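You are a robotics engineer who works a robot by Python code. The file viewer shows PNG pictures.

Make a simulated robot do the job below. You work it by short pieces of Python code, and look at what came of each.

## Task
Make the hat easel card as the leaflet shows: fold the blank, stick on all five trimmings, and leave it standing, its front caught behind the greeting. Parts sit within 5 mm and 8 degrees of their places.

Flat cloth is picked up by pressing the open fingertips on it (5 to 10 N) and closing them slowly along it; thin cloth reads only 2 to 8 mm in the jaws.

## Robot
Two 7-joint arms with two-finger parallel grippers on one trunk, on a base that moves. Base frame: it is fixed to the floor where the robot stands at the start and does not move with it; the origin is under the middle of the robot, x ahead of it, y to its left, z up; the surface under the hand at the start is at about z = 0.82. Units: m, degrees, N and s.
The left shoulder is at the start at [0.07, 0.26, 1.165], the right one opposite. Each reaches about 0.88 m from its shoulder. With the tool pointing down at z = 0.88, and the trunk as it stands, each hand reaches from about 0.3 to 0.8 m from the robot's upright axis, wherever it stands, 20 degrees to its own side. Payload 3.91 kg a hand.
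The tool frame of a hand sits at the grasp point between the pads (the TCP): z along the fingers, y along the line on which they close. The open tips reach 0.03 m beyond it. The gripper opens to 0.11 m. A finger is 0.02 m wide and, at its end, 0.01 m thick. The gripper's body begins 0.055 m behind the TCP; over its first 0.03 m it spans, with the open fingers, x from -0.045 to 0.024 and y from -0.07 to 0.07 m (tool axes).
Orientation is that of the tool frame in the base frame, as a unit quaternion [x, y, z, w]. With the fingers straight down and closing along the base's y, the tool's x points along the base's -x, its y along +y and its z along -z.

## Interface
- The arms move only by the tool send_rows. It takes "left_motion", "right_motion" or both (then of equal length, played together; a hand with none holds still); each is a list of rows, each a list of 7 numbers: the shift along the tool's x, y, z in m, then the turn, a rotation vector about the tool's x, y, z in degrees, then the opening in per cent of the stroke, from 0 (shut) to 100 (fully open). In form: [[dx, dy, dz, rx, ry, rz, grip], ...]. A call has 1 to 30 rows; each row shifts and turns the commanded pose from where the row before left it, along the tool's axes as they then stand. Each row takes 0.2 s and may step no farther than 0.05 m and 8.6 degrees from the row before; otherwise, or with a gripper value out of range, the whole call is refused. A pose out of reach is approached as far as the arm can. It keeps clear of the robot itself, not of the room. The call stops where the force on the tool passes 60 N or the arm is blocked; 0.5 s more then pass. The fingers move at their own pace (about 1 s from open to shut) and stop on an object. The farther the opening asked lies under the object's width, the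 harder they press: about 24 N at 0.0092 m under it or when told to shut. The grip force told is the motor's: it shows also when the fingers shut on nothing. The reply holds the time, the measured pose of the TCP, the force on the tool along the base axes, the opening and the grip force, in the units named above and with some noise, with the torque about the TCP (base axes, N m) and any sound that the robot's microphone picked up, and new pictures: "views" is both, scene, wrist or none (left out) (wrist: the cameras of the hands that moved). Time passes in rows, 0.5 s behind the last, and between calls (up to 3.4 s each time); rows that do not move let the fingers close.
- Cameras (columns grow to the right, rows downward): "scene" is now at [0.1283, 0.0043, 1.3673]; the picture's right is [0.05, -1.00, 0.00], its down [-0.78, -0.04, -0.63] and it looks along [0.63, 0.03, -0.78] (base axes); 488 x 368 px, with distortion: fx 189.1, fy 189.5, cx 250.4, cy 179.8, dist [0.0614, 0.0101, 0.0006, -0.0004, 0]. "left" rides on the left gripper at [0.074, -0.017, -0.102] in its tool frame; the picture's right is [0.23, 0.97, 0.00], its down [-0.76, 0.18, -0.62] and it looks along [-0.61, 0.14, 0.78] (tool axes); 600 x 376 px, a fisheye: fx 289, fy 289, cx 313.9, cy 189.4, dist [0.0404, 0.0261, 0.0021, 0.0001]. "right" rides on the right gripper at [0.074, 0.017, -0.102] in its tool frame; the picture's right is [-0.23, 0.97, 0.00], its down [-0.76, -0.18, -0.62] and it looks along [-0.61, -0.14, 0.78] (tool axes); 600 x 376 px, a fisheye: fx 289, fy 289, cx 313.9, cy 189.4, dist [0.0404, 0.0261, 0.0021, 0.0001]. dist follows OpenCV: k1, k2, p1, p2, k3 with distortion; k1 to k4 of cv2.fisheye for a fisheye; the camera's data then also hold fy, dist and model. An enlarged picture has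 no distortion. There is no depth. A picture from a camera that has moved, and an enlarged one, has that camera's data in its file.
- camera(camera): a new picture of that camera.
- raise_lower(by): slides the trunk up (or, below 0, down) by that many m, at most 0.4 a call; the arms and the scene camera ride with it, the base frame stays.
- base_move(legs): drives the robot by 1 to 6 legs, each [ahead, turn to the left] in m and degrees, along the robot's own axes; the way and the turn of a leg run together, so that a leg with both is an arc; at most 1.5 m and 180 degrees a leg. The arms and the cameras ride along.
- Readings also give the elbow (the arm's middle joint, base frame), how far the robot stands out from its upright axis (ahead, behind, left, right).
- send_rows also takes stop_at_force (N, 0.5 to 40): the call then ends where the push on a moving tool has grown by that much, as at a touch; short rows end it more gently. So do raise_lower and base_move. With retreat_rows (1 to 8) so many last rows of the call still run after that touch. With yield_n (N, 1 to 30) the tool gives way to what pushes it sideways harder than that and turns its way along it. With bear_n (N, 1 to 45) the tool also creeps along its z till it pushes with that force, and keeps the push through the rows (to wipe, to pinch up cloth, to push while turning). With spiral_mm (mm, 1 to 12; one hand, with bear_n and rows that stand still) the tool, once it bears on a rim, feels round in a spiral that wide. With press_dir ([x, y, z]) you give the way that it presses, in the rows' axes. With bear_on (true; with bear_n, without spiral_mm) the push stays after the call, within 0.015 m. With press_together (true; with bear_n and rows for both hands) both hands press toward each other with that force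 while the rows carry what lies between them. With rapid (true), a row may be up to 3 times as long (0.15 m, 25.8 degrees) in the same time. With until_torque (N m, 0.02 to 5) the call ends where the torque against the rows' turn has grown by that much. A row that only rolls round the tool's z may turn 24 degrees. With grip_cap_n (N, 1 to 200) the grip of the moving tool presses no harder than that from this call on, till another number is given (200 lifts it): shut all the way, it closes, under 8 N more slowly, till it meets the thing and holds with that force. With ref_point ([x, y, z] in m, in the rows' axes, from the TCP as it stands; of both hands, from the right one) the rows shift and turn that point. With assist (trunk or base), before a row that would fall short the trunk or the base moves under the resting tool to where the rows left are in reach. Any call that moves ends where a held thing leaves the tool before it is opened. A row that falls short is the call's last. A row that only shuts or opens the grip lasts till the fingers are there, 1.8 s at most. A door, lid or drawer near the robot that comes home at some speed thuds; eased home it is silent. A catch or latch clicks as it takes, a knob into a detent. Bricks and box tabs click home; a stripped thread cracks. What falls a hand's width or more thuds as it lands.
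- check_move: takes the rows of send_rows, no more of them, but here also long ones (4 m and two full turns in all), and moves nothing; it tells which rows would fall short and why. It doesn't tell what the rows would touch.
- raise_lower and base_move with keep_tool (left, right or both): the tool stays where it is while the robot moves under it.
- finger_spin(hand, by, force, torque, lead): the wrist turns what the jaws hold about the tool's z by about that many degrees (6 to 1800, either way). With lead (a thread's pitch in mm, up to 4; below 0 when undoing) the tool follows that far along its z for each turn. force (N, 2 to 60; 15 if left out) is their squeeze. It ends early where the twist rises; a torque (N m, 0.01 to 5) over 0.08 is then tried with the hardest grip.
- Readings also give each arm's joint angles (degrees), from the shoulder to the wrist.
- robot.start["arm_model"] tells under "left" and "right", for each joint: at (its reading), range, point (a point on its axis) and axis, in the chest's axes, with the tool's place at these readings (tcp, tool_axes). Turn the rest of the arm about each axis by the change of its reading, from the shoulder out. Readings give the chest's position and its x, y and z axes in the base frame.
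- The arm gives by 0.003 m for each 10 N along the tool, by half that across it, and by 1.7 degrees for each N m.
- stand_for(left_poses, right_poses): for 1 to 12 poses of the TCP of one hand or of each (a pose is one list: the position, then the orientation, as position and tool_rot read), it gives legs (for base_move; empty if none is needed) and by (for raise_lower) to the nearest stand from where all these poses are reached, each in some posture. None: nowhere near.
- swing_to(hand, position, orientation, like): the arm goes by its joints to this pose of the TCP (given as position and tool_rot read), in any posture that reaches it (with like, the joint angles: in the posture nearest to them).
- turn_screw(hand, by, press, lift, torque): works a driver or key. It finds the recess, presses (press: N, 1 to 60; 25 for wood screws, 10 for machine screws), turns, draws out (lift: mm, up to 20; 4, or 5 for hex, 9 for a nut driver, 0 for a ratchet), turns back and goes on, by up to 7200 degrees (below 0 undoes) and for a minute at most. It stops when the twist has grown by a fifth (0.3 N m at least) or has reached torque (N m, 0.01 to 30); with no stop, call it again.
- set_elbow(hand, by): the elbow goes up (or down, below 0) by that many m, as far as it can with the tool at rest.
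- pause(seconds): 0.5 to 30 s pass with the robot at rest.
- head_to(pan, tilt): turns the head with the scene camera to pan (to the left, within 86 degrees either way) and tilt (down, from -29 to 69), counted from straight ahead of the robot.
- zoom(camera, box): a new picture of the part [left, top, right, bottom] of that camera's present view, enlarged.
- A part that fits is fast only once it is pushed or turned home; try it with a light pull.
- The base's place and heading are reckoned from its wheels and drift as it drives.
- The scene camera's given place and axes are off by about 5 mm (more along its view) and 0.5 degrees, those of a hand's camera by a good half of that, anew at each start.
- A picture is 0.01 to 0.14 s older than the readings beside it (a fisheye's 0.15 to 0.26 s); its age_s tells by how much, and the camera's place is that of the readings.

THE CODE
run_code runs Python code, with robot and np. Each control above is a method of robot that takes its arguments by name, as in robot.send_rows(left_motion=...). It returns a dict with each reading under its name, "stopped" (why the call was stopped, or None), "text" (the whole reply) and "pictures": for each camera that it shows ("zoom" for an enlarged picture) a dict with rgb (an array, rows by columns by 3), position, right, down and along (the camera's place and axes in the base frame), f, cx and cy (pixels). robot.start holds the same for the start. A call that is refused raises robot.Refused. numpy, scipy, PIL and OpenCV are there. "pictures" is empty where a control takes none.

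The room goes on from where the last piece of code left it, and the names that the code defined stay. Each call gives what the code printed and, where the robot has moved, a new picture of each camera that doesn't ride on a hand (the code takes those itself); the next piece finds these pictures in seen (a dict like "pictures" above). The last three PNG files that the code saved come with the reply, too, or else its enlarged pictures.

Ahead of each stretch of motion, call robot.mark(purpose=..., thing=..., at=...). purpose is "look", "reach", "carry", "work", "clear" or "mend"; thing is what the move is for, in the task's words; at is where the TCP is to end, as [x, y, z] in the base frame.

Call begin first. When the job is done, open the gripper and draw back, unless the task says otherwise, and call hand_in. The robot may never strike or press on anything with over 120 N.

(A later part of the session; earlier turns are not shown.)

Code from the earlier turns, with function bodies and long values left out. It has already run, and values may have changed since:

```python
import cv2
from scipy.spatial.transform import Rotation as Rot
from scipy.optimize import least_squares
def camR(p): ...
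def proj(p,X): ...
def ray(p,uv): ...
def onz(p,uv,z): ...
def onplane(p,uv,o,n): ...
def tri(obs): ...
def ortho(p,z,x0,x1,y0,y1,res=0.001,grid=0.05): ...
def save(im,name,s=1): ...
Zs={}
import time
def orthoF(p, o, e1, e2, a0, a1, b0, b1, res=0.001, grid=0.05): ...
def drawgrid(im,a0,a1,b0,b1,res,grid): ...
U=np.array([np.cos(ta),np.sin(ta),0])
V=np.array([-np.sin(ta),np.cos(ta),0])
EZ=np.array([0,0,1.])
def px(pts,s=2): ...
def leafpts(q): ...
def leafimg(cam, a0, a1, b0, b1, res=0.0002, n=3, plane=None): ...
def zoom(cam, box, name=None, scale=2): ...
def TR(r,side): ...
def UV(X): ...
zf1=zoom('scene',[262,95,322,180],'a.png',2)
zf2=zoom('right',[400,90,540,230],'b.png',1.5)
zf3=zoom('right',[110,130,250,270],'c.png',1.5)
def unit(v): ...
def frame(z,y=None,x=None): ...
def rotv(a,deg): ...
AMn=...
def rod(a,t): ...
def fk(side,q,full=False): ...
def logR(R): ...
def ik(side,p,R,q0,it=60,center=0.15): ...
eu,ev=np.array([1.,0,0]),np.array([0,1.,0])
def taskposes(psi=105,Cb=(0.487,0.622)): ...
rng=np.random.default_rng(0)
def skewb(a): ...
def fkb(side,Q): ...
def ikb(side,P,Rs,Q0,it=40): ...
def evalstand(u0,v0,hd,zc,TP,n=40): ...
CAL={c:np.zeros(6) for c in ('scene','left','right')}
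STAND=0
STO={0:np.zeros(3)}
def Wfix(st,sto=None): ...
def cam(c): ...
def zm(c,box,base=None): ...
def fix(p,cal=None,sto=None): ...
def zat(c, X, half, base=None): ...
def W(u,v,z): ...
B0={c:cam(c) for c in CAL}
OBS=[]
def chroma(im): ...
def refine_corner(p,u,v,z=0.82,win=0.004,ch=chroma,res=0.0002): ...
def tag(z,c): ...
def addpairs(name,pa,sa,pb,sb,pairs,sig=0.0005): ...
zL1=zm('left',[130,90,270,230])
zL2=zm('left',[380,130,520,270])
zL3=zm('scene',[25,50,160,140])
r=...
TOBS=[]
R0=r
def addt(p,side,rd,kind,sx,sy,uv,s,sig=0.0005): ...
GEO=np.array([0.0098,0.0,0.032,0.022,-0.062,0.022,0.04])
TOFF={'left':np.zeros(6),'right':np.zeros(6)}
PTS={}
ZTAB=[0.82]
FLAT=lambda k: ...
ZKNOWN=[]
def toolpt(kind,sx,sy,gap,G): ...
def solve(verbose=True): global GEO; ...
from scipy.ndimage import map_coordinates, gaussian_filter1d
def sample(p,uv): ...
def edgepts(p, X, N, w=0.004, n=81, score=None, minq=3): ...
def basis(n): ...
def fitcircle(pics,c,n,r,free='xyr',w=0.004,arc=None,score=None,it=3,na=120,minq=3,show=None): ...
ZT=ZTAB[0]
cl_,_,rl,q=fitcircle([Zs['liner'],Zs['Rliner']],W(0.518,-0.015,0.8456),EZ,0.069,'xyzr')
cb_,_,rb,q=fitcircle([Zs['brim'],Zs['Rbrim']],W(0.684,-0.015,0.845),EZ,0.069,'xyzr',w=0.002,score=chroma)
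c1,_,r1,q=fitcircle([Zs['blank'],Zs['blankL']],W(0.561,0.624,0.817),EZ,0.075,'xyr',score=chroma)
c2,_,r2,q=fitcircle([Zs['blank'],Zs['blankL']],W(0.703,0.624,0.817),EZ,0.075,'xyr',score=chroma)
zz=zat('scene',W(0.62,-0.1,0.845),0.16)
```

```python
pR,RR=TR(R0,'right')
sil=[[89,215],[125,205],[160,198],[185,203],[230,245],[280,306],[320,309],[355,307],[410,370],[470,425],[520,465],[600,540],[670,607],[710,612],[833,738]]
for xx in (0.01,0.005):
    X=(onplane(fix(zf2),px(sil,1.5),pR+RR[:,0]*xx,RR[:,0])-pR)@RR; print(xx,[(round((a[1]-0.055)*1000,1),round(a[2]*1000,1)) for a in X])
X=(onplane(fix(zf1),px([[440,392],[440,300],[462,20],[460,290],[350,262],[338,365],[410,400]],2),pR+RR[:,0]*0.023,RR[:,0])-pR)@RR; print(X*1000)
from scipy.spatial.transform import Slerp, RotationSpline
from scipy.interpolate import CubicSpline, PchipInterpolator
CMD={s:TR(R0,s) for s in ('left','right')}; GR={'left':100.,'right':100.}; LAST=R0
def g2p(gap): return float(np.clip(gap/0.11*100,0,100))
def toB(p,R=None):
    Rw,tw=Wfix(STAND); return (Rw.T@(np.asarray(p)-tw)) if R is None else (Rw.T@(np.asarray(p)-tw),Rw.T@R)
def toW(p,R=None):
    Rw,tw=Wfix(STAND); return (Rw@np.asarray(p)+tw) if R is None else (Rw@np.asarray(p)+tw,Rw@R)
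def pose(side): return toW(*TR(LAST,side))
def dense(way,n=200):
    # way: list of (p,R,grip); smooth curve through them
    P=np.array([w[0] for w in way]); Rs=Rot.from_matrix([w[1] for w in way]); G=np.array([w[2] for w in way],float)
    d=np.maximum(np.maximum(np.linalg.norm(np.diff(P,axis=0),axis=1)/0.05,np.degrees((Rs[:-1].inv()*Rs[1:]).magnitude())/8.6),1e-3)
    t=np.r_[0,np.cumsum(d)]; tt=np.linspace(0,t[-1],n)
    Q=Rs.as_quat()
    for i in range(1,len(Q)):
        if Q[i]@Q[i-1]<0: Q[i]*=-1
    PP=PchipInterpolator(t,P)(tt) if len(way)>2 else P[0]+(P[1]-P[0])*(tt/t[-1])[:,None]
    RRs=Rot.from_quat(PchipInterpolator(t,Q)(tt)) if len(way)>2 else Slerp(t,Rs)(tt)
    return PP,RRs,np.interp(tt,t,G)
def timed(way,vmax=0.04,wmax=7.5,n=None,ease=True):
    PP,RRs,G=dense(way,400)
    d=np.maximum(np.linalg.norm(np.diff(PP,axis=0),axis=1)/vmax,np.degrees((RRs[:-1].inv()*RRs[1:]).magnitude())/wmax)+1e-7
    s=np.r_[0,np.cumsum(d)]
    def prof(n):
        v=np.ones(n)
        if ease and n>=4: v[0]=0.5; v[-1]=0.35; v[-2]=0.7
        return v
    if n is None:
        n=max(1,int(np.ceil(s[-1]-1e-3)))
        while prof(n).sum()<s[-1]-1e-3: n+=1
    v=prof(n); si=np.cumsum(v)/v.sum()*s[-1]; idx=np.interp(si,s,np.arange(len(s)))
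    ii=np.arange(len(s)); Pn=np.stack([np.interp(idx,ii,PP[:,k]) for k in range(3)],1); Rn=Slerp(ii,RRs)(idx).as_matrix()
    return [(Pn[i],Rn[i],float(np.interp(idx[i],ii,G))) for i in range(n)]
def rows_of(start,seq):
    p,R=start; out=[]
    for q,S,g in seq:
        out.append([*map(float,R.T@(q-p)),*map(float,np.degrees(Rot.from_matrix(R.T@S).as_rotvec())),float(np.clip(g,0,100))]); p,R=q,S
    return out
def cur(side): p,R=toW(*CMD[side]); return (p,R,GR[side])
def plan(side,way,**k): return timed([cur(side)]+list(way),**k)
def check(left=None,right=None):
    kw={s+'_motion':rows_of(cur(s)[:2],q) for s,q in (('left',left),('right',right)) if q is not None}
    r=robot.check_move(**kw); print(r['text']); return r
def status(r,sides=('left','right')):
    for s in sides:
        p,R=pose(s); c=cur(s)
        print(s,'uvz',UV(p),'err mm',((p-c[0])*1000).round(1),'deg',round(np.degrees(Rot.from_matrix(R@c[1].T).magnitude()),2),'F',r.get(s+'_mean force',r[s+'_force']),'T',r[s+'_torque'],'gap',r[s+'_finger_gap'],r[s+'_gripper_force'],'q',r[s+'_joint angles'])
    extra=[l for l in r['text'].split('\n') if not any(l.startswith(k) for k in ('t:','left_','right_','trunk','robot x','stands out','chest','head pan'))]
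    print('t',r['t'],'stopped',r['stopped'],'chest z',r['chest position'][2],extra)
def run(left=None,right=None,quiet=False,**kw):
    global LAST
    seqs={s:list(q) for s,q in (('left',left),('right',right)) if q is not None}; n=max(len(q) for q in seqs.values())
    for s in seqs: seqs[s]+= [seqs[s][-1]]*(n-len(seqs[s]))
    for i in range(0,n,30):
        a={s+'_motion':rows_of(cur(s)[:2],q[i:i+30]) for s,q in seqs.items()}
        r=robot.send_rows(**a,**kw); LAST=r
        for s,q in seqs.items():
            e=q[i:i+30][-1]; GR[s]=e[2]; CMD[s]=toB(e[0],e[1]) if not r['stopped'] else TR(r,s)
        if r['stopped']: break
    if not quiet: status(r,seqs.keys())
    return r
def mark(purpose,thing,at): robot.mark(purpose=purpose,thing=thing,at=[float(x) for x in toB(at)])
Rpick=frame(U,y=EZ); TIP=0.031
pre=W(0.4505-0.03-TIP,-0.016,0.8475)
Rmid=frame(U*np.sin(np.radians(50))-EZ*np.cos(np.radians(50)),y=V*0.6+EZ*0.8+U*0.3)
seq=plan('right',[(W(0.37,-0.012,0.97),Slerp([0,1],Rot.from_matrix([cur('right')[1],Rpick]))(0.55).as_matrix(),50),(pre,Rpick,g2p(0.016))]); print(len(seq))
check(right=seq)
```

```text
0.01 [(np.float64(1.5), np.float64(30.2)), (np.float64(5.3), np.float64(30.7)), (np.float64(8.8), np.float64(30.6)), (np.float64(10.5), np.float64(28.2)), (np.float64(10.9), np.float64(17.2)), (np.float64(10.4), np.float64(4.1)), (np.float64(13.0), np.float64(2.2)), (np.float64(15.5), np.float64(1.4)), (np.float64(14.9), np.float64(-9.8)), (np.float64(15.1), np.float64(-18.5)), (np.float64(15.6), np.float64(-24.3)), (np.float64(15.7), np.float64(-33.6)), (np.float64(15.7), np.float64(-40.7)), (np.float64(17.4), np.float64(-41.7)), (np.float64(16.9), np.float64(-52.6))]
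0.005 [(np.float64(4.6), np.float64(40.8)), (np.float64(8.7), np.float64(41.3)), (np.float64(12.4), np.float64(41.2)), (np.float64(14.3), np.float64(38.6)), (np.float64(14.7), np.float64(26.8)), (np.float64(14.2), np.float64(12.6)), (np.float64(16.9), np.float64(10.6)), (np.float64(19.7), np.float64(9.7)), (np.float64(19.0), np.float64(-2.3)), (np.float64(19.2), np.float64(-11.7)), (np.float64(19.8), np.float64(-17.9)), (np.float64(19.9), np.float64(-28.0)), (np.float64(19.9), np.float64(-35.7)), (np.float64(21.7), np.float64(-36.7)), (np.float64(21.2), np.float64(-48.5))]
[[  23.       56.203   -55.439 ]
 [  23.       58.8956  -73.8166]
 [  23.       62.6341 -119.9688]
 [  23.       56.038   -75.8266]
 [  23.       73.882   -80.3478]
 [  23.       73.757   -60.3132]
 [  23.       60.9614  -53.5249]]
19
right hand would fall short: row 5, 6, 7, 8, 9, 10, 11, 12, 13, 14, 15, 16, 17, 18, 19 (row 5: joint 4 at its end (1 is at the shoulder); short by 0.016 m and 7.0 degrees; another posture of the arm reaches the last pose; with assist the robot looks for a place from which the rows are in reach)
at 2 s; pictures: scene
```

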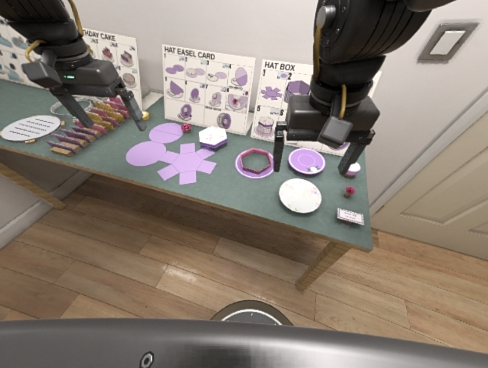

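```python
def chest(r=None):
    r=r or LAST; return toW(np.array(r['chest position']),np.array(r['chest axes']).T)
def standpose(u0,v0,hd,zc): return W(u0,v0,zc),rotv(EZ,hd-14.4)
def sols(side,p,R,ch=None,n=150,top=6,near=None):
    o,Rz=ch or chest()
    Q0=rng.uniform([-30,-10,-140,20,-70,-100,-160],[160,120,140,135,70,100,160],(n,7))
    Q,err,mg,pts=ikb(side,np.tile(Rz.T@(p-o),(n,1)),np.tile(Rz.T@R,(n,1,1)),Q0,it=50)
    ok=np.where(err<0.001)[0]
    ok=ok[np.argsort(-mg[ok].min(1))] if near is None else ok[np.argsort(np.linalg.norm(Q[ok]-near,axis=1))]
    out=[]
    for i in ok:
        if all(np.abs(Q[i]-Q[j]).max()>25 for j in out): out.append(i)
    for i in out[:top]: print('  ',Q[i].round(0),'margin',mg[i].min().round(0),'elbow',(pts[i,3]).round(2))
    if not out: print('   none',err.min())
    return [Q[i] for i in out[:top]]
print('pick y up'); sols('right',pre,Rpick); print('pick y down'); sols('right',pre,frame(U,y=-EZ))
ST1=standpose(0.08,0.29,32,1.25)
psi=105; a_=rotv(EZ,psi)@U; b_=np.cross(EZ,a_); Cb=W(0.495,0.63,ZT)
e=np.radians(40)
print('put y up'); sols('right',Cb-a_*0.08+EZ*0.03,frame(a_*np.cos(e)-EZ*np.sin(e),y=EZ),ST1)
print('put y down'); sols('right',Cb-a_*0.08+EZ*0.03,frame(a_*np.cos(e)-EZ*np.sin(e),y=-EZ),ST1)
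print('pick y up from stand'); sols('right',pre,Rpick,ST1);
```

```text
pick y up
   [-18.  -2. -56. 121.  64.   6.  64.] margin 20.0 elbow [-0.03 -0.22 -0.36]
   [-31. -14. -36. 122.  36.   9.  60.] margin 9.0 elbow [-0.1  -0.15 -0.32]
pick y down
   [ -19.   -2.  -55.  121.   63.    6. -116.] margin 21.0 elbow [-0.04 -0.22 -0.36]
   [ -34.  -17.  -33.  122.   31.    9. -120.] margin 6.0 elbow [-0.11 -0.13 -0.31]
put y up
   [ 41.  25. -58.  96. -48. -19. 140.] margin 32.0 elbow [ 0.31 -0.39 -0.26]
   [ 29.  15. -33.  93. -66. -29. 129.] margin 18.0 elbow [ 0.27 -0.34 -0.31]
   [ 62.  29. -96.  98. -22. -12. 155.] margin 17.0 elbow [ 0.38 -0.42 -0.16]
   [  78.   23. -125.   98.   -1.  -10.  168.] margin 4.0 elbow [ 0.42 -0.39 -0.09]
put y down
   [ 51.  28. -78.  97. -35. -15. -32.] margin 47.0 elbow [ 0.35 -0.41 -0.21]
   [  67.   28. -104.   98.  -16.  -11.  -21.] margin 43.0 elbow [ 0.39 -0.41 -0.14]
   [ 35.  21. -47.  95. -56. -23. -45.] margin 28.0 elbow [ 0.29 -0.37 -0.28]
   [  81.   22. -130.   98.    3.  -10.  -10.] margin 17.0 elbow [ 0.42 -0.38 -0.08]
   [ 25.   8. -21.  91. -75. -35. -56.] margin 9.0 elbow [ 0.26 -0.3  -0.33]
pick y up from stand
   [-61. -18.  27. 115.   4.  35. 108.] margin 5.0 elbow [-0.23 -0.16 -0.2 ]
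   [-62.  16. -18. 112.  66.  29. 122.] margin 4.0 elbow [-0.24 -0.35 -0.2 ]
at 2 s; pictures: none, as the robot has not moved
```

```python
def taskposes2(psi=105,Cb=(0.495,0.63)):
    TP=taskposes(psi,Cb); R_=TP['right']; L=TP['left']; a=rotv(EZ,psi)@eu; C=np.array([*Cb,ZT]); e=np.radians(45)
    L['drag0']=(np.array([0.56,0.626,ZT+.035]),frame(-EZ,x=-eu))
    R_['linerput']=(C-a*0.08+EZ*0.03,frame(a*np.cos(e)-EZ*np.sin(e),y=-EZ))
    R_['rosepick']=(np.array([0.57,-0.165,ZT+0.065]),frame(-EZ,x=-eu))
    del R_['linerpick']; bp=L.pop('brimpick'); del R_['crownpick']
    return TP,{'left':{'brimpick':bp},'right':{'crownpick':R_['crownpick2']}}
TP,TB=taskposes2()
for st in [(0.08,0.29,32,1.25),(0.10,0.27,35,1.25),(0.10,0.25,38,1.25),(0.12,0.27,35,1.25),(0.12,0.30,32,1.25),(0.12,0.27,35,1.22),(0.12,0.27,38,1.28),(0.14,0.27,35,1.26)]:
    o=evalstand(*st,TP); print(st,{k[1]:round(v[1]) for k,v in o.items()})
    print('    ',[(h,[round(v[1]) for v in evalstand(st[0],st[1],h,st[3],TB).values()]) for h in (0,-10,-20,-30,-40)])
for zc in (1.164,1.25):
  for e in (0,15,30):
    print(zc,e); ee=np.radians(e); z_=U*np.cos(ee)-EZ*np.sin(ee)
    sols('right',W(0.4625,-0.016,0.8475)-z_*0.07,frame(z_,y=-EZ),(np.array([0,0,zc]),np.eye(3)),top=3)
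```

```text
(0.08, 0.29, 32, 1.25) {'drag0': 17, 'drag1': 22, 'fold0': 46, 'fold80': 31, 'fold165': 41, 'fold230': 35, 'brimput': 30, 'linerput': 47, 'greetpick': 22, 'greetput': 14, 'hold': 46, 'crownpick2': 42, 'crownput': 41, 'rosepick': 33}
     [(0, [-18, 15]), (-10, [22, 16]), (-20, [36, 22]), (-30, [36, -32]), (-40, [32, -69])]
(0.1, 0.27, 35, 1.25) {'drag0': 13, 'drag1': 18, 'fold0': 47, 'fold80': 31, 'fold165': 40, 'fold230': 35, 'brimput': 30, 'linerput': 44, 'greetpick': 18, 'greetput': 14, 'hold': 44, 'crownpick2': 42, 'crownput': 41, 'rosepick': 28}
     [(0, [10, 23]), (-10, [28, 18]), (-20, [37, 23]), (-30, [34, -7]), (-40, [31, -46])]
(0.1, 0.25, 38, 1.25) {'drag0': 12, 'drag1': 24, 'fold0': 50, 'fold80': 34, 'fold165': 42, 'fold230': 38, 'brimput': 33, 'linerput': 45, 'greetpick': 15, 'greetput': 13, 'hold': 45, 'crownpick2': 39, 'crownput': 42, 'rosepick': 25}
     [(0, [13, 22]), (-10, [30, 17]), (-20, [35, 23]), (-30, [34, -3]), (-40, [33, -46])]
(0.12, 0.27, 35, 1.25) {'drag0': 19, 'drag1': 25, 'fold0': 44, 'fold80': 29, 'fold165': 38, 'fold230': 33, 'brimput': 28, 'linerput': 42, 'greetpick': 15, 'greetput': 11, 'hold': 42, 'crownpick2': 39, 'crownput': 40, 'rosepick': 24}
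     [(0, [13, 12]), (-10, [28, 18]), (-20, [33, 16]), (-30, [32, 13]), (-40, [29, -33])]
(0.12, 0.3, 32, 1.25) {'drag0': 13, 'drag1': 25, 'fold0': 41, 'fold80': 26, 'fold165': 37, 'fold230': 31, 'brimput': 26, 'linerput': 41, 'greetpick': 19, 'greetput': 12, 'hold': 40, 'crownpick2': 38, 'crownput': 41, 'rosepick': 29}
     [(0, [7, 17]), (-10, [25, 22]), (-20, [37, 19]), (-30, [33, 12]), (-40, [32, -34])]
(0.12, 0.27, 35, 1.22) {'drag0': 21, 'drag1': 17, 'fold0': 38, 'fold80': 24, 'fold165': 32, 'fold230': 28, 'brimput': 23, 'linerput': 39, 'greetpick': 12, 'greetput': 13, 'hold': 38, 'crownpick2': 37, 'crownput': 41, 'rosepick': 22}
     [(0, [15, 21]), (-10, [30, 19]), (-20, [32, 18]), (-30, [30, 14]), (-40, [22, -28])]
(0.12, 0.27, 38, 1.28) {'drag0': 14, 'drag1': 24, 'fold0': 52, 'fold80': 36, 'fold165': 44, 'fold230': 41, 'brimput': 35, 'linerput': 44, 'greetpick': 20, 'greetput': 15, 'hold': 44, 'crownpick2': 42, 'crownput': 43, 'rosepick': 27}
     [(0, [10, 24]), (-10, [28, 23]), (-20, [36, 21]), (-30, [32, 11]), (-40, [34, -34])]
(0.14, 0.27, 35, 1.26) {'drag0': 22, 'drag1': 20, 'fold0': 46, 'fold80': 30, 'fold165': 39, 'fold230': 33, 'brimput': 28, 'linerput': 42, 'greetpick': 15, 'greetput': 11, 'hold': 41, 'crownpick2': 40, 'crownput': 39, 'rosepick': 23}
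     [(0, [15, 21]), (-10, [31, 12]), (-20, [37, 15]), (-30, [34, 12]), (-40, [33, -15])]
1.164 0
   [ -19.   -2.  -54.  121.   63.    6. -116.] margin 21.0 elbow [-0.03 -0.22 -0.36]
   [ -31.  -14.  -37.  122.   37.    8. -119.] margin 9.0 elbow [-0.09 -0.15 -0.33]
1.164 15
   [ -16.   -8.  -57.  132.   74.  -11. -135.] margin 10.0 elbow [-0.01 -0.18 -0.36]
   [ -29.  -20.  -41.  132.   47.  -11. -135.] margin 3.0 elbow [-0.08 -0.11 -0.31]
1.164 30
   none 0.009335484238408997
1.25 0
   [-19.  -1. -50. 103.  62.  12. -99.] margin 22.0 elbow [-0.03 -0.23 -0.36]
   [ -29.  -12.  -31.  106.   36.   18. -107.] margin 11.0 elbow [-0.08 -0.16 -0.33]
1.25 15
   [ -23.   -7.  -45.  117.   58.   -6. -114.] margin 16.0 elbow [-0.05 -0.19 -0.35]
   [  -8.    3.  -66.  115.   83.  -11. -111.] margin 1.0 elbow [ 0.03 -0.25 -0.38]
   [ -34.  -23.  -25.  118.   29.   -2. -120.] margin 0.0 elbow [-0.1 -0.1 -0.3]
1.25 30
   [ -19.  -15.  -44.  127.   69.  -25. -134.] margin 8.0 elbow [-0.03 -0.14 -0.35]
at 2 s; pictures: none, as the robot has not moved
```

```python
Rpick=frame(U,y=-EZ)
mark('reach','liner (patterned disc)',pre)
r=robot.raise_lower(by=0.095); LAST=r
for s in CMD: CMD[s]=TR(r,s)
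status(r)
def sl(Ra,Rb,t): return Slerp([0,1],Rot.from_matrix([Ra,Rb]))(t).as_matrix()
for (uu,vv,zz_,t_) in [(0.36,-0.04,1.0,0.4),(0.38,-0.06,1.0,0.3),(0.42,-0.06,1.0,0.5),(0.40,-0.02,0.98,0.5)]:
    seq=plan('right',[(W(uu,vv,zz_),sl(cur('right')[1],Rpick,t_),50),(pre,Rpick,g2p(0.016))]); print(len(seq))
    check(right=seq)
```

```text
left uvz [0.3966 0.4494 1.2182] err mm [0. 0. 0.] deg 0.0 F [-0.4, -0.5, -0.1] T [0.01, 0.02, -0.05] gap 0.1099 0.1 q [137.0, 38.8, -121.9, 102.1, -83.6, 34.3, 144.9]
right uvz [0.3864 0.0017 1.2308] err mm [0. 0. 0.] deg 0.0 F [-0.1, -0.1, -0.4] T [-0.01, -0.02, -0.01] gap 0.11 0.0 q [126.4, 16.9, -84.3, 122.0, -83.6, 38.0, -160.9]
t 3.8 stopped None chest z 1.2607 []
17
right hand would fall short: row 6, 7, 8, 9, 10, 11, 12, 13, 14, 15, 16, 17 (row 6: the arm would meet the robot's body; short by 0.011 m and 2.0 degrees; another posture of the arm reaches the last pose; with assist the robot looks for a place from which the rows are in reach)
19
right hand would fall short: row 9, 10, 11, 12, 13, 14, 15, 16, 17, 18 (row 9: joint 2, 5 at its end (1 is at the shoulder); short by 0.012 m and 4.0 degrees; another posture of the arm reaches the last pose; with assist the robot looks for a place from which the rows are in reach)
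17
right hand would fall short: row 8, 9, 10, 11, 12, 13, 14, 15, 16 (row 8: the arm would meet the robot's body; short by 0.018 m and 5.0 degrees; another posture of the arm reaches the last pose; with assist the robot looks for a place from which the rows are in reach)
17
right hand would fall short: row 8, 9, 10, 11, 12, 13, 14, 15, 16, 17 (row 8: the arm would meet the robot's body; short by 0.025 m and 7.0 degrees; another posture of the arm reaches the last pose; with assist the robot looks for a place from which the rows are in reach)
at 4 s; pictures: scene
```

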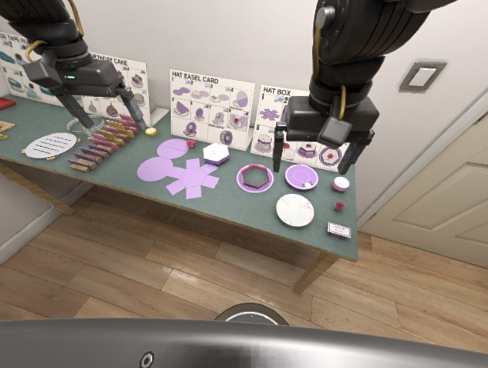

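```python
HK=['h1','h2','h3','h4','h5','h6','h7','h9','h10']
def addhex(c,keys=None,show=None,win=0.003,tol=0.003,off=(0,0)):
    z=zat(c,W(0.555,0.44,ZT),0.15); got=[]; f=fix(z); cen=W(0.563,0.44,0)
    for k in keys or HK:
        X=PTS[k]+U*off[0]+V*off[1]; u_,v_,z_=UV(X); uv=proj(f,X); Hh,Ww=z['rgb'].shape[:2]
        if not(10<uv[0]<Ww-10 and 10<uv[1]<Hh-10): continue
        uv,Y=refine_corner(z,u_,v_,z_,win=win)
        an=np.linspace(0,2*np.pi,48,endpoint=False); S=sample(z,proj(f,Y+0.006*np.c_[np.cos(an),np.sin(an),0*an]))
        chv=(S[:,0]+S[:,2])/2-S[:,1]; pur=(chv>12)&(S.mean(1)>110); grn=(chv<-3)&(S.mean(1)>55)
        if 9<=pur.sum()<=15 and grn.sum()>=30 and np.linalg.norm(Y-X)<tol:
            OBS.append((z,k,uv,0.0004)); got.append((k,((UV(Y)-UV(PTS[k]))[:2]*1000).round(1).tolist()))
    if show: save(z['rgb'],show,1.5)
    print(c,got); return z
for c in CAL: addhex(c)
solve(); ZT=ZTAB[0]
qs=np.array(LAST['right_joint angles']); qe=sols('right',pre,Rpick,top=1)[0]
o,Rz=chest()
for t_ in np.linspace(0,1,7):
    p,R=fk('right',qs+(qe-qs)*t_); print(UV(o+Rz@p),UV(Rz@R[:,2]))
```

```text
scene [('h1', [-0.3, -0.4]), ('h2', [-0.0, -0.3]), ('h3', [0.1, -0.2]), ('h4', [-0.0, 0.0]), ('h5', [-0.0, -0.0]), ('h6', [-0.2, -0.2]), ('h7', [-0.5, -0.4]), ('h9', [-0.4, -0.0]), ('h10', [-0.7, -0.1])]
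left [('h1', [0.1, -1.1]), ('h2', [0.3, -0.6]), ('h3', [0.2, -0.4]), ('h4', [0.1, -0.4]), ('h5', [-0.0, -0.3]), ('h9', [-0.2, -1.2]), ('h10', [-0.5, -1.4])]
right []
scene [ 1.7 -1.6 -4.8] [ 0.18  0.   -0.08]
left [-3.6 -1.6  4.7] [0.03 0.02 0.05]
right [-0.7  1.7 -0.8] [-0.02  0.13  0.05]
toff left [-0.3  0.1 -0.1] [-0.04  0.01  0.03]
toff right [-0.   1.6  0.2] [-0.05 -0.    0.03]
geo [ 0.0097  0.0007  0.0308  0.0231 -0.063   0.0252  0.0458] table 0.818 +- 0.0019 sto {}
rms 0.27 worst [('h10:left', np.int64(76), np.float64(0.8)), ('h5:right', np.int64(22), np.float64(0.7)), ('h9:left', np.int64(75), np.float64(0.7)), ('h10:right', np.int64(23), np.float64(0.6)), ('h1:left', np.int64(70), np.float64(0.6)), ('h4:right', np.int64(21), np.float64(0.6))]
   [-19.  -1. -51. 101.  63.  13. -97.] margin 21.0 elbow [-0.03 -0.23 -0.36]
[0.3868 0.0032 1.2309] [-0.0016 -0.0004 -1.    ]
[0.2984 0.1124 1.1724] [-0.5423  0.2782 -0.7928]
[0.2386 0.1901 1.199 ] [-0.8403  0.5    -0.2097]
[0.2749 0.2286 1.2415] [-0.6239  0.6366  0.4534]
[0.3834 0.2139 1.2021] [0.0326 0.6316 0.7746]
[0.4568 0.1313 1.0456] [0.7202 0.4205 0.5518]
[ 0.3895 -0.016   0.8475] [1. 0. 0.]
at 4 s; pictures: 084_zoom.png, 086_zoom.png, 088_zoom.png
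```

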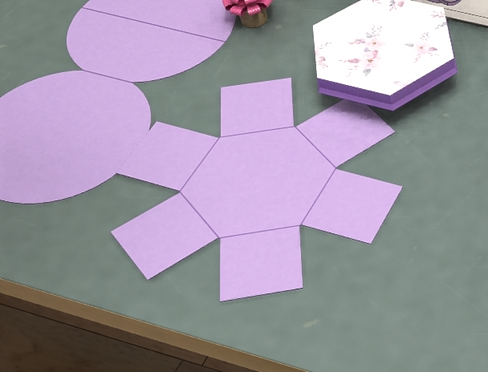

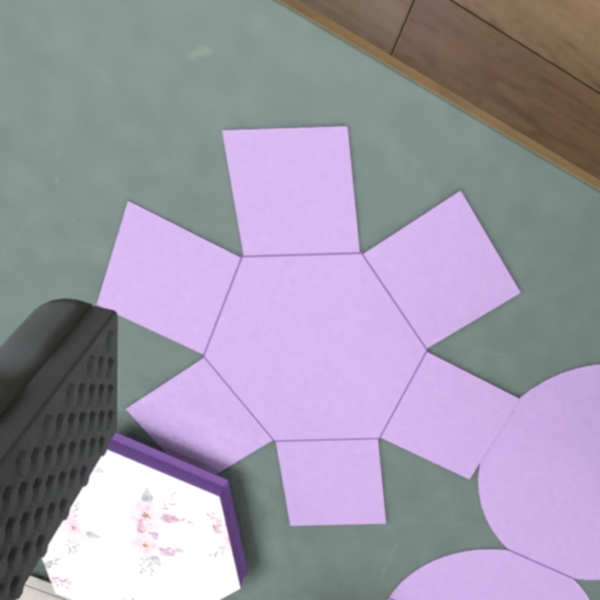

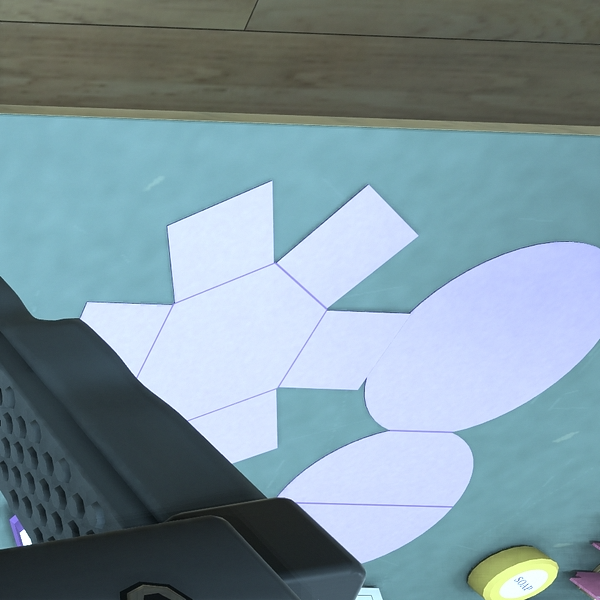

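```python
def addhex(c,keys=None,show=None,win=0.003,tol=0.003,off=(0,0),add=True):
    z=zat(c,W(0.555,0.44,ZT),0.15); got=[]; f=fix(z)
    for k in keys or HK:
        X=PTS[k]+U*off[0]+V*off[1]; u_,v_,z_=UV(X); uv=proj(f,X); Hh,Ww=z['rgb'].shape[:2]
        if not(10<uv[0]<Ww-10 and 10<uv[1]<Hh-10): continue
        uv,Y=refine_corner(z,u_,v_,z_,win=win)
        an=np.linspace(0,2*np.pi,48,endpoint=False); S=sample(z,proj(f,Y+0.006*np.c_[np.cos(an),np.sin(an),0*an]))
        chv=(S[:,0]+S[:,2])/2-S[:,1]; th=(chv.max()+chv.min())/2; pur=(chv>th)&(S.mean(1)>110); grn=(chv<th)&(S.mean(1)>55)
        if chv.max()-chv.min()>20 and 9<=pur.sum()<=15 and grn.sum()>=32 and np.linalg.norm(Y-X)<tol:
            if add: OBS.append((z,k,uv,0.0004))
            got.append((k,((UV(Y)-UV(PTS[k]))[:2]*1000).round(1).tolist()))
    if show: save(z['rgb'],show,1.5)
    print(c,got); return z
addhex('right'); solve(); ZT=ZTAB[0]
def okmove(left=None,right=None):
    kw={s+'_motion':rows_of(cur(s)[:2],q) for s,q in (('left',left),('right',right)) if q is not None}
    t=robot.check_move(**kw)['text']; return 'short' not in t,t
t0=time.time(); good=[]; Rc=cur('right')[1]
for i in range(60):
    w1=(W(rng.uniform(0.36,0.5),rng.uniform(-0.25,0.0),rng.uniform(1.0,1.12)),Rot.from_rotvec(rng.normal(0,0.3,3)).as_matrix()@sl(Rc,Rpick,rng.uniform(0.1,0.7)),60)
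    w2=(W(rng.uniform(0.34,0.42),rng.uniform(-0.15,0.0),rng.uniform(0.92,0.97)),Rot.from_rotvec(rng.normal(0,0.2,3)).as_matrix()@sl(Rc,Rpick,rng.uniform(0.6,1)),30)
    seq=plan('right',[w1,w2,(pre,Rpick,g2p(0.016))])
    if len(seq)>30: continue
    ok,t=okmove(right=seq)
    if ok: good.append((len(seq),w1,w2)); print(len(seq),UV(w1[0]),UV(w2[0]),t)
    if time.time()-t0>100: break
print(i,time.time()-t0,t)
```

```text
right [('h1', [1.1, 1.1]), ('h2', [0.6, 0.6]), ('h3', [0.7, 0.8]), ('h4', [0.9, 0.1]), ('h5', [0.7, 0.1]), ('h10', [1.4, 1.0])]
scene [ 1.9 -1.6 -5.5] [ 0.16  0.01 -0.07]
left [-3.4 -1.4  4.6] [0.05 0.02 0.06]
right [-1.1  1.9 -1. ] [0.07 0.11 0.04]
toff left [-0.2  0.4 -0.1] [-0.04 -0.    0.03]
toff right [-0.1  1.2  0.2] [-0.05  0.01  0.04]
geo [ 0.0097  0.0008  0.0309  0.0231 -0.0631  0.0252  0.0459] table 0.8173 +- 0.0019 sto {}
rms 0.3 worst [('h10:left', np.int64(76), np.float64(0.9)), ('h5:right', np.int64(22), np.float64(0.8)), ('h4:right', np.int64(21), np.float64(0.7)), ('h1:left', np.int64(70), np.float64(0.7)), ('h9:left', np.int64(75), np.float64(0.7)), ('h1:right', np.int64(77), np.float64(0.6))]
59 14.770522117614746 right hand would fall short: row 4, 5, 6, 7, 8, 9, 10, 11, 12, 13, 20, 21, 22, 23 (row 4: joint 4 at its end (1 is at the shoulder); short by 0.027 m and 2.0 degrees; another posture of the arm reaches the last pose; with assist the robot looks for a place from which the rows are in reach)
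at 4 s; pictures: scene, 090_zoom.png
```

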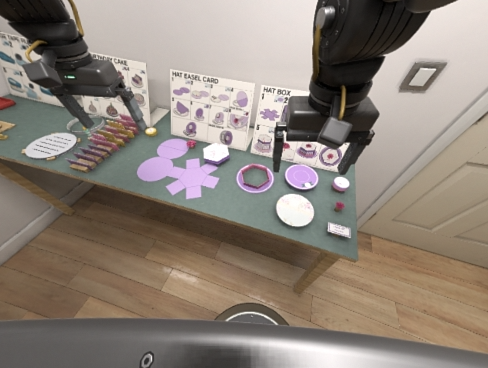

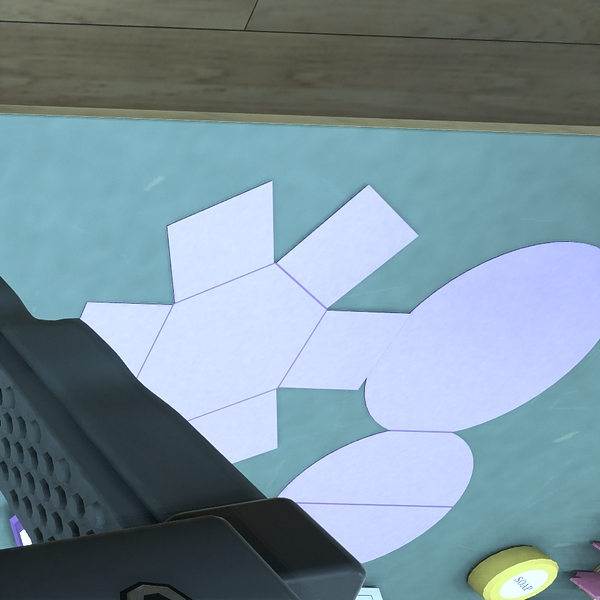

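```python
def jointpath(side,qs,qe,N=14,ch=None,rt=0.2,zmin=None,wq=0.25,marg=6,seedq=None,extra=None):
    o,Rz=ch or chest(); lo,hi=AMn[side]['rg'].T
    def full(x): return np.vstack([qs,x.reshape(-1,7),qe])
    def f(x):
        Q=full(x); p,R,pts,_=fkb(side,Q)
        dp=np.diff(p,axis=0)/0.05; dr=np.degrees(Rot.from_matrix(R[:-1].transpose(0,2,1)@R[1:]).as_rotvec())/8.6; dq=np.diff(Q,axis=0)/10*wq
        lim=np.maximum(0,marg-np.minimum(Q-lo,hi-Q))[1:-1]*0.3
        body=np.concatenate([pts[:,3:6],(pts[:,3:4]+pts[:,4:5])/2],1)
        tor=np.maximum(0,rt-np.hypot(body[...,0],body[...,1]))[1:-1]*60
        res=[dp.ravel(),dr.ravel(),dq.ravel(),np.diff(dp,axis=0).ravel(),np.diff(dr,axis=0).ravel(),lim.ravel(),tor.ravel()]
        pw=p@Rz.T+o; Rw=Rz@R
        if zmin is not None: res.append(np.maximum(0,zmin(pw,Rw)-pw[:,2])[1:-1]*150)
        if extra is not None: res.append(extra(pw,Rw)[1:-1].ravel())
        return np.concatenate(res)
    x0=(qs+(qe-qs)*np.linspace(0,1,N+2)[1:-1,None]) if seedq is None else seedq
    s=least_squares(f,x0.ravel(),max_nfev=60,x_scale=10)
    Q=full(s.x); p,R,pts,_=fkb(side,Q); return Q,p@Rz.T+o,Rz@R
zmin=lambda p,R: 0.85+0.1*np.clip(((p+R[:,:,2]*0.03)@U-0.42)/0.03,0,1)+0.08*np.clip(-R[:,2,2],0,1)
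t0=time.time(); Q,Pw,Rw=jointpath('right',qs,qe,zmin=zmin); print(time.time()-t0)
for q,p,R in zip(Q,Pw,Rw): print(q.round(0),UV(p).round(3),UV(R[:,2]).round(2),UV(R[:,0]).round(2))
way=[(p,R,g) for p,R,g in zip(Pw[1:],Rw[1:],np.linspace(100,g2p(0.016),len(Pw))[1:])]
seq=plan('right',way); print(len(seq)); print(okmove(right=seq))
```

```text
2.606332302093506
[ 126.   17.  -84.  122.  -84.   38. -161.] [0.387 0.003 1.231] [-0. -0. -1.] [-0.97 -0.25  0.  ]
[ 118.   25.  -82.  122.  -77.   38. -155.] [0.391 0.003 1.213] [-0.19  0.15 -0.97] [-0.98 -0.12  0.17]
[ 109.   33.  -79.  122.  -70.   37. -149.] [0.396 0.002 1.195] [-0.34  0.32 -0.88] [-0.94 -0.02  0.35]
[  99.   40.  -76.  123.  -62.   36. -144.] [0.401 0.001 1.178] [-0.45  0.49 -0.75] [-0.84  0.05  0.53]
[  88.   47.  -73.  123.  -52.   34. -139.] [0.406 0.    1.161] [-0.5   0.65 -0.57] [-0.71  0.07  0.7 ]
[  75.   52.  -70.  124.  -40.   32. -135.] [ 0.411 -0.001  1.144] [-0.49  0.79 -0.38] [-0.55  0.06  0.83]
[  62.   55.  -67.  124.  -28.   30. -131.] [ 0.416 -0.003  1.127] [-0.42  0.89 -0.17] [-0.37  0.01  0.93]
[  49.   57.  -64.  124.  -15.   28. -127.] [ 0.421 -0.005  1.111] [-0.3   0.95  0.03] [-0.18 -0.08  0.98]
[  35.   56.  -62.  124.   -2.   25. -124.] [ 0.426 -0.008  1.095] [-0.14  0.97  0.2 ] [-0.01 -0.2   0.98]
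[  24.   53.  -59.  124.    9.   23. -121.] [ 0.43  -0.012  1.078] [0.06 0.94 0.34] [ 0.14 -0.34  0.93]
[  13.   48.  -58.  124.   20.   19. -119.] [ 0.434 -0.016  1.061] [0.27 0.86 0.43] [ 0.26 -0.49  0.83]
[   5.   41.  -56.  124.   29.   16. -116.] [ 0.437 -0.021  1.043] [0.48 0.74 0.47] [ 0.33 -0.64  0.69]
[  -2.   33.  -55.  124.   37.   12. -115.] [ 0.438 -0.026  1.023] [0.67 0.59 0.44] [ 0.34 -0.78  0.52]
[  -8.   24.  -54.  123.   45.    9. -113.] [ 0.436 -0.03   0.995] [0.83 0.42 0.36] [ 0.3  -0.89  0.34]
[ -13.   13.  -53.  118.   53.    9. -110.] [ 0.425 -0.029  0.947] [0.95 0.23 0.21] [ 0.19 -0.97  0.16]
[-19.  -1. -51. 101.  63.  13. -97.] [ 0.39  -0.016  0.847] [1. 0. 0.] [-0. -1. -0.]
35
Traceback (most recent call last):
  File "code27", line 23, in <module>
    seq=plan('right',way); print(len(seq)); print(okmove(right=seq))
                                                  ~~~~~~^^^^^^^^^^^
  File "code26", line 18, in okmove
    t=robot.check_move(**kw)['text']; return 'short' not in t,t
      ~~~~~~~~~~~~~~~~^^^^^^
Refused: the rows must be a list of 1 to 30 entries
at 4 s; pictures: none, as the robot has not moved
```

```python
print('mid'); mids=sols('right',W(0.42,-0.03,1.0),sl(Rc,Rpick,0.15),top=8,n=300)
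res=[]
for qm in mids:
    sd=np.vstack([qs+(qm-qs)*np.linspace(0,1,8)[1:,None],qm+(qe-qm)*np.linspace(0,1,9)[1:-1,None]])
    Q,Pw,Rw=jointpath('right',qs,qe,zmin=zmin,seedq=sd,wq=0.1,marg=3)
    way=[(p,R,g) for p,R,g in zip(Pw[1:],Rw[1:],np.linspace(100,g2p(0.016),len(Pw))[1:])]
    seq=plan('right',way); print(len(seq)); res.append((len(seq),Q,Pw,Rw,seq))
    if len(seq)<=30: print(okmove(right=seq))
_,Q,Pw,Rw,seq=min(res,key=lambda t:t[0])
for q,p,R in zip(Q,Pw,Rw): print(q.round(0),UV(p).round(3),UV(R[:,2]).round(2),UV(R[:,0]).round(2))
```

```text
mid
   [ 113.    4. -120.  131.  -69.   -2. -158.] margin 13.0 elbow [ 0.43 -0.26  0.13]
   [ 129.  -10. -143.  131.  -37.   -2. -157.] margin 4.0 elbow [ 0.37 -0.18  0.21]
35
35
[ 126.   17.  -84.  122.  -84.   38. -161.] [0.387 0.003 1.231] [-0. -0. -1.] [-0.97 -0.25  0.  ]
[ 116.   25.  -80.  123.  -79.   37. -154.] [ 0.389 -0.001  1.206] [-0.19  0.14 -0.97] [-0.98 -0.11  0.17]
[ 106.   33.  -76.  124.  -74.   36. -147.] [ 0.391 -0.006  1.181] [-0.34  0.3  -0.89] [-0.94  0.    0.35]
[  94.   40.  -71.  125.  -67.   33. -142.] [ 0.393 -0.01   1.157] [-0.44  0.47 -0.76] [-0.84  0.08  0.54]
[  80.   47.  -66.  126.  -59.   31. -139.] [ 0.395 -0.014  1.132] [-0.49  0.63 -0.6 ] [-0.7   0.12  0.7 ]
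[  65.   52.  -61.  126.  -49.   30. -137.] [ 0.396 -0.019  1.107] [-0.49  0.77 -0.42] [-0.53  0.12  0.84]
[  50.   56.  -56.  126.  -38.   29. -135.] [ 0.398 -0.023  1.083] [-0.42  0.88 -0.22] [-0.34  0.07  0.94]
[  34.   57.  -52.  124.  -26.   29. -133.] [ 0.4   -0.028  1.058] [-0.3   0.95 -0.03] [-0.15 -0.02  0.99]
[  19.   55.  -48.  123.  -15.   29. -131.] [ 0.401 -0.033  1.034] [-0.14  0.98  0.14] [ 0.04 -0.13  0.99]
[   6.   51.  -44.  120.   -4.   29. -128.] [ 0.403 -0.038  1.009] [0.05 0.96 0.27] [ 0.2  -0.28  0.94]
[  -4.   44.  -41.  118.    4.   30. -123.] [ 0.404 -0.042  0.985] [0.25 0.9  0.36] [ 0.32 -0.43  0.84]
[ -12.   36.  -38.  116.   11.   29. -119.] [ 0.405 -0.047  0.96 ] [0.46 0.79 0.4 ] [ 0.39 -0.59  0.71]
[ -18.   27.  -36.  114.   18.   27. -114.] [ 0.405 -0.05   0.935] [0.66 0.65 0.38] [ 0.41 -0.73  0.54]
[ -23.   18.  -34.  112.   24.   24. -109.] [ 0.405 -0.051  0.909] [0.82 0.48 0.31] [ 0.36 -0.86  0.36]
[ -26.    6.  -33.  110.   30.   20. -106.] [ 0.401 -0.044  0.881] [0.94 0.27 0.19] [ 0.24 -0.96  0.17]
[-19.  -1. -51. 101.  63.  13. -97.] [ 0.39  -0.016  0.847] [1. 0. 0.] [-0. -1. -0.]
at 4 s; pictures: none, as the robot has not moved
```

```python
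c1,_,r1,q=fitcircle([Zs['blank'],Zs['blankL']],W(0.56,0.626,ZT+.0007),EZ,0.076,'xyr',score=chroma); print('base',UV(c1),r1,q)
c2,_,r2,q=fitcircle([Zs['blank'],Zs['blankL']],W(0.703,0.624,ZT+.0007),EZ,0.076,'xyr',score=chroma); print('flap',UV(c2),r2,q,np.linalg.norm(c2-c1))
def down(yaw): return frame(-EZ,x=rotv(EZ,yaw)@(-U))   # yaw 0: camera toward the robot
def dragway(y0,zz_):
    out=[]
    for t_ in np.linspace(0,1,8)[1:]:
        s_=1-(1-t_)**2
        out.append((W(UV(c1)[0]+(0.497-UV(c1)[0])*s_,UV(c1)[1]+(0.629-UV(c1)[1])*t_,zz_),down(y0+104.5*(t_**1.3)),100))
    return out
for y0 in (0,-20,-40,-60,-80,-100):
    p0=W(*UV(c1)[:2],ZT+TIP+0.02)
    s1=plan('left',[(p0,down(y0),100)]); s2=timed([s1[-1]]+dragway(y0,ZT+TIP),wmax=8.5,ease=False)
    print(y0,len(s1),len(s2),okmove(left=(s1+s2)[-30:] if len(s1+s2)<=30 else s1[::2]+s2))
    print('   ',sols('left',p0,down(y0),top=1),sols('left',s2[-1][0],s2[-1][1],top=1))
```

```text
base [0.5593 0.6261 0.818 ] 0.07604784309599107 (181, 168, 0.15)
flap [0.703  0.6242 0.818 ] 0.07604172301758005 (111, 106, 0.15) 0.14370261465754144
0 13 13 (False, 'left hand would fall short: row 12, 13 (row 12: joint 3 at its end (1 is at the shoulder); short by 0.026 m and 1.0 degrees; another posture of the arm reaches the last pose; with assist the robot looks for a place from which the rows are in reach)')
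   [ 64.  16.   8.  17.   1. -82. -34.] margin 15.0 elbow [ 0.41  0.37 -0.13]
   [ 54.  13.  10.  34.  54. -89.  20.] margin 26.0 elbow [ 0.39  0.35 -0.19]
    [array([ 64.2915,  16.3641,   7.9351,  16.789 ,   1.439 , -82.1595, -33.961 ])] [array([ 54.4362,  12.7731,   9.5463,  34.2504,  54.1718, -89.4274,  20.0391])]
-20 13 13 (False, 'left hand would fall short: row 12, 13 (row 12: joint 3 at its end (1 is at the shoulder); short by 0.026 m and 2.0 degrees; another posture of the arm reaches the last pose; with assist the robot looks for a place from which the rows are in reach)')
   [ 65.  17.   7.  15.  -7. -81. -47.] margin 13.0 elbow [ 0.41  0.38 -0.12]
   [ 56.  12.  11.  32.  57. -87.  -3.] margin 27.0 elbow [ 0.39  0.35 -0.18]
    [array([ 64.8609,  17.4647,   6.9146,  15.2976,  -6.6386, -81.2989, -46.5516])] [array([ 55.9483,  12.3655,  11.1144,  31.6521,  56.9774, -87.1259,  -3.2406])]
-40 13 13 (False, 'left hand would fall short: row 12, 13 (row 12: joint 3 at its end (1 is at the shoulder); short by 0.026 m and 3.0 degrees; another posture of the arm reaches the last pose; with assist the robot looks for a place from which the rows are in reach)')
   [ 64.  16.   8.  17.   1. -82. -74.] margin 15.0 elbow [ 0.41  0.37 -0.13]
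   [ 53.  23.  14.  32. -56. -88.  79.] margin 27.0 elbow [ 0.36  0.42 -0.18]
    [array([ 64.2773,  16.3652,   7.9348,  16.8181,   1.404 , -82.1754, -73.9273])] [array([ 52.9689,  23.1909,  14.4392,  32.4891, -56.0513, -87.8879,  79.0821])]
-60 13 13 (False, 'left hand would fall short: row 12, 13 (row 12: joint 3 at its end (1 is at the shoulder); short by 0.026 m and 5.0 degrees; another posture of the arm reaches the last pose; with assist the robot looks for a place from which the rows are in reach)')
   [ 64.  17.   7.  16.  -5. -82. -88.] margin 14.0 elbow [ 0.41  0.38 -0.13]
   [ 56.  12.  11.  32.  56. -88. -43.] margin 27.0 elbow [ 0.39  0.35 -0.18]
    [array([ 64.4787,  17.1687,   7.2785,  16.1687,  -4.7187, -81.7998, -88.3192])] [array([ 55.6465,  12.4439,  10.77  ,  32.1657,  56.4433, -87.6062, -42.6024])]
-80 15 13 (False, 'left hand would fall short: row 13, 14, 15 (row 13: joint 3 at its end (1 is at the shoulder); short by 0.007 m and 1.0 degrees; another posture of the arm reaches the last pose; with assist the robot looks for a place from which the rows are in reach)')
   [  64.   17.    8.   17.   -2.  -82. -111.] margin 15.0 elbow [ 0.41  0.37 -0.13]
   [ 56.  12.  11.  32.  56. -88. -63.] margin 27.0 elbow [ 0.39  0.35 -0.18]
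    [array([  64.2316,   16.8108,    7.6176,   16.7811,   -2.1623,  -82.1521, -110.6634])] [array([ 55.6644,  12.4389,  10.7893,  32.1353,  56.4703, -87.5783, -62.6347])]
-100 17 13 (False, 'left hand would fall short: row 15, 16, 17 (row 15: joint 3 at its end (1 is at the shoulder); short by 0.011 m and 3.0 degrees; another posture of the arm reaches the last pose; with assist the robot looks for a place from which the rows are in reach)')
   [  64.   16.    8.   17.    1.  -82. -134.] margin 15.0 elbow [ 0.41  0.37 -0.13]
   [ 57.  12.  13.  30.  59. -85. -85.] margin 25.0 elbow [ 0.4   0.35 -0.17]
    [array([  64.2231,   16.3923,    7.9234,   16.9222,    1.1301,  -82.2325, -133.6758])] [array([ 57.106 ,  12.0852,  12.5608,  29.7021,  58.765 , -85.1963, -85.4602])]
at 4 s; pictures: scene
```

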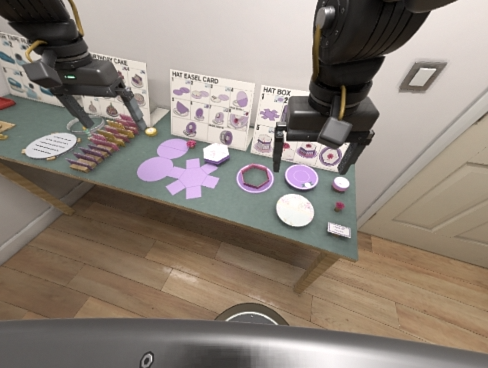

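```python
def tiltR(dirh,e,ysign): 
    e=np.radians(e); return frame(unit(dirh)*np.cos(e)-EZ*np.sin(e),y=ysign*EZ)
p0=W(*UV(c1)[:2],ZT+TIP+0.02)
ST1=standpose(0.11,0.28,35,1.26)
psi=104; a_=rotv(EZ,psi)@U; b_=np.cross(EZ,a_); Cb=W(0.497,0.629,ZT)
for nm,ch in (('here',chest()),('here low',(np.array([0,0,1.18]),np.eye(3))),('stand',ST1)):
    print(nm,'drag0'); sols('left',p0,down(0),ch,top=8,n=300)
    print(nm,'drag1'); sols('left',Cb+EZ*TIP,down(60),ch,top=8,n=300)
    if nm!='stand':
        print(nm,'liner'); R_=tiltR(-V,30,-1); sols('left',W(0.52,0.041,0.847)-R_[:,2]*TIP,R_,ch,top=8,n=300)
print('liner put'); R_=tiltR(-b_,45,-1); sols('left',Cb+b_*0.06+EZ*0.01-R_[:,2]*TIP,R_,ST1,top=8,n=300)
print('fold0'); R_=tiltR(-b_,0,-1); sols('left',Cb+a_*0.144+b_*0.09,R_,ST1,top=8,n=300)
print('greet pick'); sols('right',W(0.483,-0.171,0.88),down(90),top=8,n=300);
```

```text
here drag0
   [ 64.  16.   8.  17.   1. -82. -34.] margin 15.0 elbow [ 0.41  0.37 -0.13]
here drag1
   [ 55.  13.  10.  33.  56. -88. -26.] margin 27.0 elbow [ 0.39  0.35 -0.18]
   [ 52.  23.  15.  33. -55. -89.  73.] margin 26.0 elbow [ 0.36  0.41 -0.19]
   [  81.   26. -126.   26.  -62.   30.  146.] margin 21.0 elbow [ 0.41  0.4  -0.08]
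   [ 48.  15.   9.  46.  31. -97.  -2.] margin 18.0 elbow [ 0.36  0.36 -0.22]
   [ 46.  17.  20.  48. -26. -97.  45.] margin 18.0 elbow [ 0.35  0.38 -0.23]
   [ 45.  16.  14.  51.   5. -98.  20.] margin 17.0 elbow [ 0.35  0.37 -0.23]
   [ 79.  19. 131.  20.  65.  30. -93.] margin 16.0 elbow [ 0.41  0.4  -0.09]
   [ 67.  12.  32.  13.  66. -63. -42.] margin 11.0 elbow [ 0.42  0.36 -0.12]
here liner
   [ 66.  13. -98.  68. -29.  30. 135.] margin 36.0 elbow [ 0.41  0.31 -0.16]
   [ 57.  10. -72.  62. -55.  21. 116.] margin 29.0 elbow [ 0.39  0.3  -0.2 ]
   [  75.   11. -120.   70.   -4.   33.  152.] margin 20.0 elbow [ 0.43  0.3  -0.11]
   [ 49.   4. -47.  53. -74.   5. 100.] margin 10.0 elbow [ 0.37  0.27 -0.23]
   [  81.    5. -142.   69.   22.   31.  170.] margin 2.0 elbow [ 0.44  0.27 -0.08]
   [  79.  -21.  146.   48.   83.   -9. -143.] margin 1.0 elbow [ 0.42  0.14 -0.1 ]
here low drag0
   [ 68.  14.   3.  24.  38. -93. -66.] margin 22.0 elbow [ 0.42  0.35 -0.11]
   [ 68.  21.  10.  23. -38. -93.   1.] margin 21.0 elbow [ 0.41  0.4  -0.11]
   [  62.   17.   11.   36.  -12. -100.  -22.] margin 15.0 elbow [ 0.4   0.38 -0.14]
here low drag1
   [  93.   32. -128.   42.  -65.   28.  152.] margin 19.0 elbow [ 0.41  0.44 -0.  ]
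   [  92.   12.  125.   41.   66.   27. -103.] margin 18.0 elbow [ 0.44  0.36 -0.  ]
   [  61.   17.   -8.   32.   76. -106.  -40.] margin 8.0 elbow [ 0.4   0.36 -0.15]
   [  60.   22.   29.   32.  -76. -105.   89.] margin 8.0 elbow [ 0.38  0.41 -0.15]
   [  48.   16.   14.   60.    0. -110.   24.] margin 5.0 elbow [ 0.36  0.37 -0.22]
   [  50.   15.   24.   58.  -26. -110.   43.] margin 5.0 elbow [ 0.36  0.37 -0.21]
   [  49.   18.    3.   57.   29. -111.    2.] margin 4.0 elbow [ 0.36  0.38 -0.21]
   [  86.   30. -102.   25.  -80.   11.  133.] margin 4.0 elbow [ 0.41  0.42 -0.03]
here low liner
   [ 66.  16. -81.  77. -46.  23. 134.] margin 38.0 elbow [ 0.41  0.34 -0.14]
   [  78.   17. -105.   80.  -21.   29.  149.] margin 23.0 elbow [ 0.43  0.34 -0.09]
   [ 56.  11. -55.  71. -69.  10. 120.] margin 15.0 elbow [ 0.39  0.31 -0.2 ]
   [  89.   11. -133.   81.   11.   30.  168.] margin 4.0 elbow [ 0.45  0.31 -0.03]
stand drag0
   [  87.   -4. -116.   64.  -65.    8.  126.] margin 19.0 elbow [ 0.44  0.21 -0.03]
   [  34.  -15.  -21.   75.   -0. -111.   -9.] margin 4.0 elbow [ 0.3   0.15 -0.29]
   [  36.  -12.  -32.   73.   27. -112.  -28.] margin 3.0 elbow [ 0.31  0.17 -0.28]
   [  98.  -12. -145.   72.  -37.   23.  146.] margin 2.0 elbow [0.44 0.17 0.03]
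   [  34.  -20.   -4.   71.  -38. -113.   16.] margin 2.0 elbow [ 0.3   0.13 -0.27]
   [ 76.  -2. -91.  56. -82. -11. 113.] margin 2.0 elbow [ 0.44  0.22 -0.09]
   [  40.  -11.  -42.   68.   52. -115.  -45.] margin 0.0 elbow [ 0.33  0.17 -0.27]
stand drag1
   [  94.   -1. -132.   85.  -48.    7. -158.] margin 14.0 elbow [0.45 0.23 0.01]
   [  80.    7. -104.   80.  -73.   -7. -172.] margin 0.0 elbow [ 0.44  0.27 -0.07]
liner put
   [  4.  19. -49. 123.  25. -71.  97.] margin 21.0 elbow [ 0.12  0.36 -0.36]
   [ 21.  30. -70. 123.  23. -72. 123.] margin 21.0 elbow [ 0.2   0.42 -0.32]
   [ -8.   0. -29. 123.  22. -69.  72.] margin 21.0 elbow [ 0.05  0.25 -0.38]
   [ 41.  34. -93. 123.  15. -73. 152.] margin 20.0 elbow [ 0.28  0.45 -0.25]
   [  74.   24. -128.  123.   -9.  -74. -150.] margin 19.0 elbow [ 0.41  0.39 -0.12]
   [  85.   11. -142.  123.  -20.  -73. -120.] margin 5.0 elbow [ 0.44  0.31 -0.05]
fold0
   [  0.  37. -53.  96.  35.   7. 122.] margin 48.0 elbow [ 0.09  0.47 -0.32]
   [-10.  27. -28.  97.  12.  11. 111.] margin 47.0 elbow [ 0.04  0.42 -0.34]
   [-14.  12.  -4.  97. -14.  11.  99.] margin 35.0 elbow [ 0.01  0.34 -0.37]
   [ 14.  41. -79.  94.  54.   2. 130.] margin 30.0 elbow [ 0.15  0.49 -0.29]
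   [-11.  -5.  23.  95. -45.   5.  85.] margin 18.0 elbow [ 0.03  0.24 -0.38]
   [  28.   41. -104.   91.   70.   -6.  137.] margin 14.0 elbow [ 0.21  0.48 -0.27]
   [  1. -19.  53.  90. -73.  -8.  72.] margin 4.0 elbow [ 0.09  0.16 -0.36]
greet pick
   [  94.   40. -124.  118.  -60.  -11.   89.] margin 23.0 elbow [ 0.38 -0.48  0.  ]
   [ 75.  45. -94. 117. -82. -16.  86.] margin 2.0 elbow [ 0.35 -0.5  -0.08]
   [105. -21. 146. 119.  39.  -9. 108.] margin 1.0 elbow [ 0.42 -0.14  0.07]
at 4 s; pictures: none, as the robot has not moved
```

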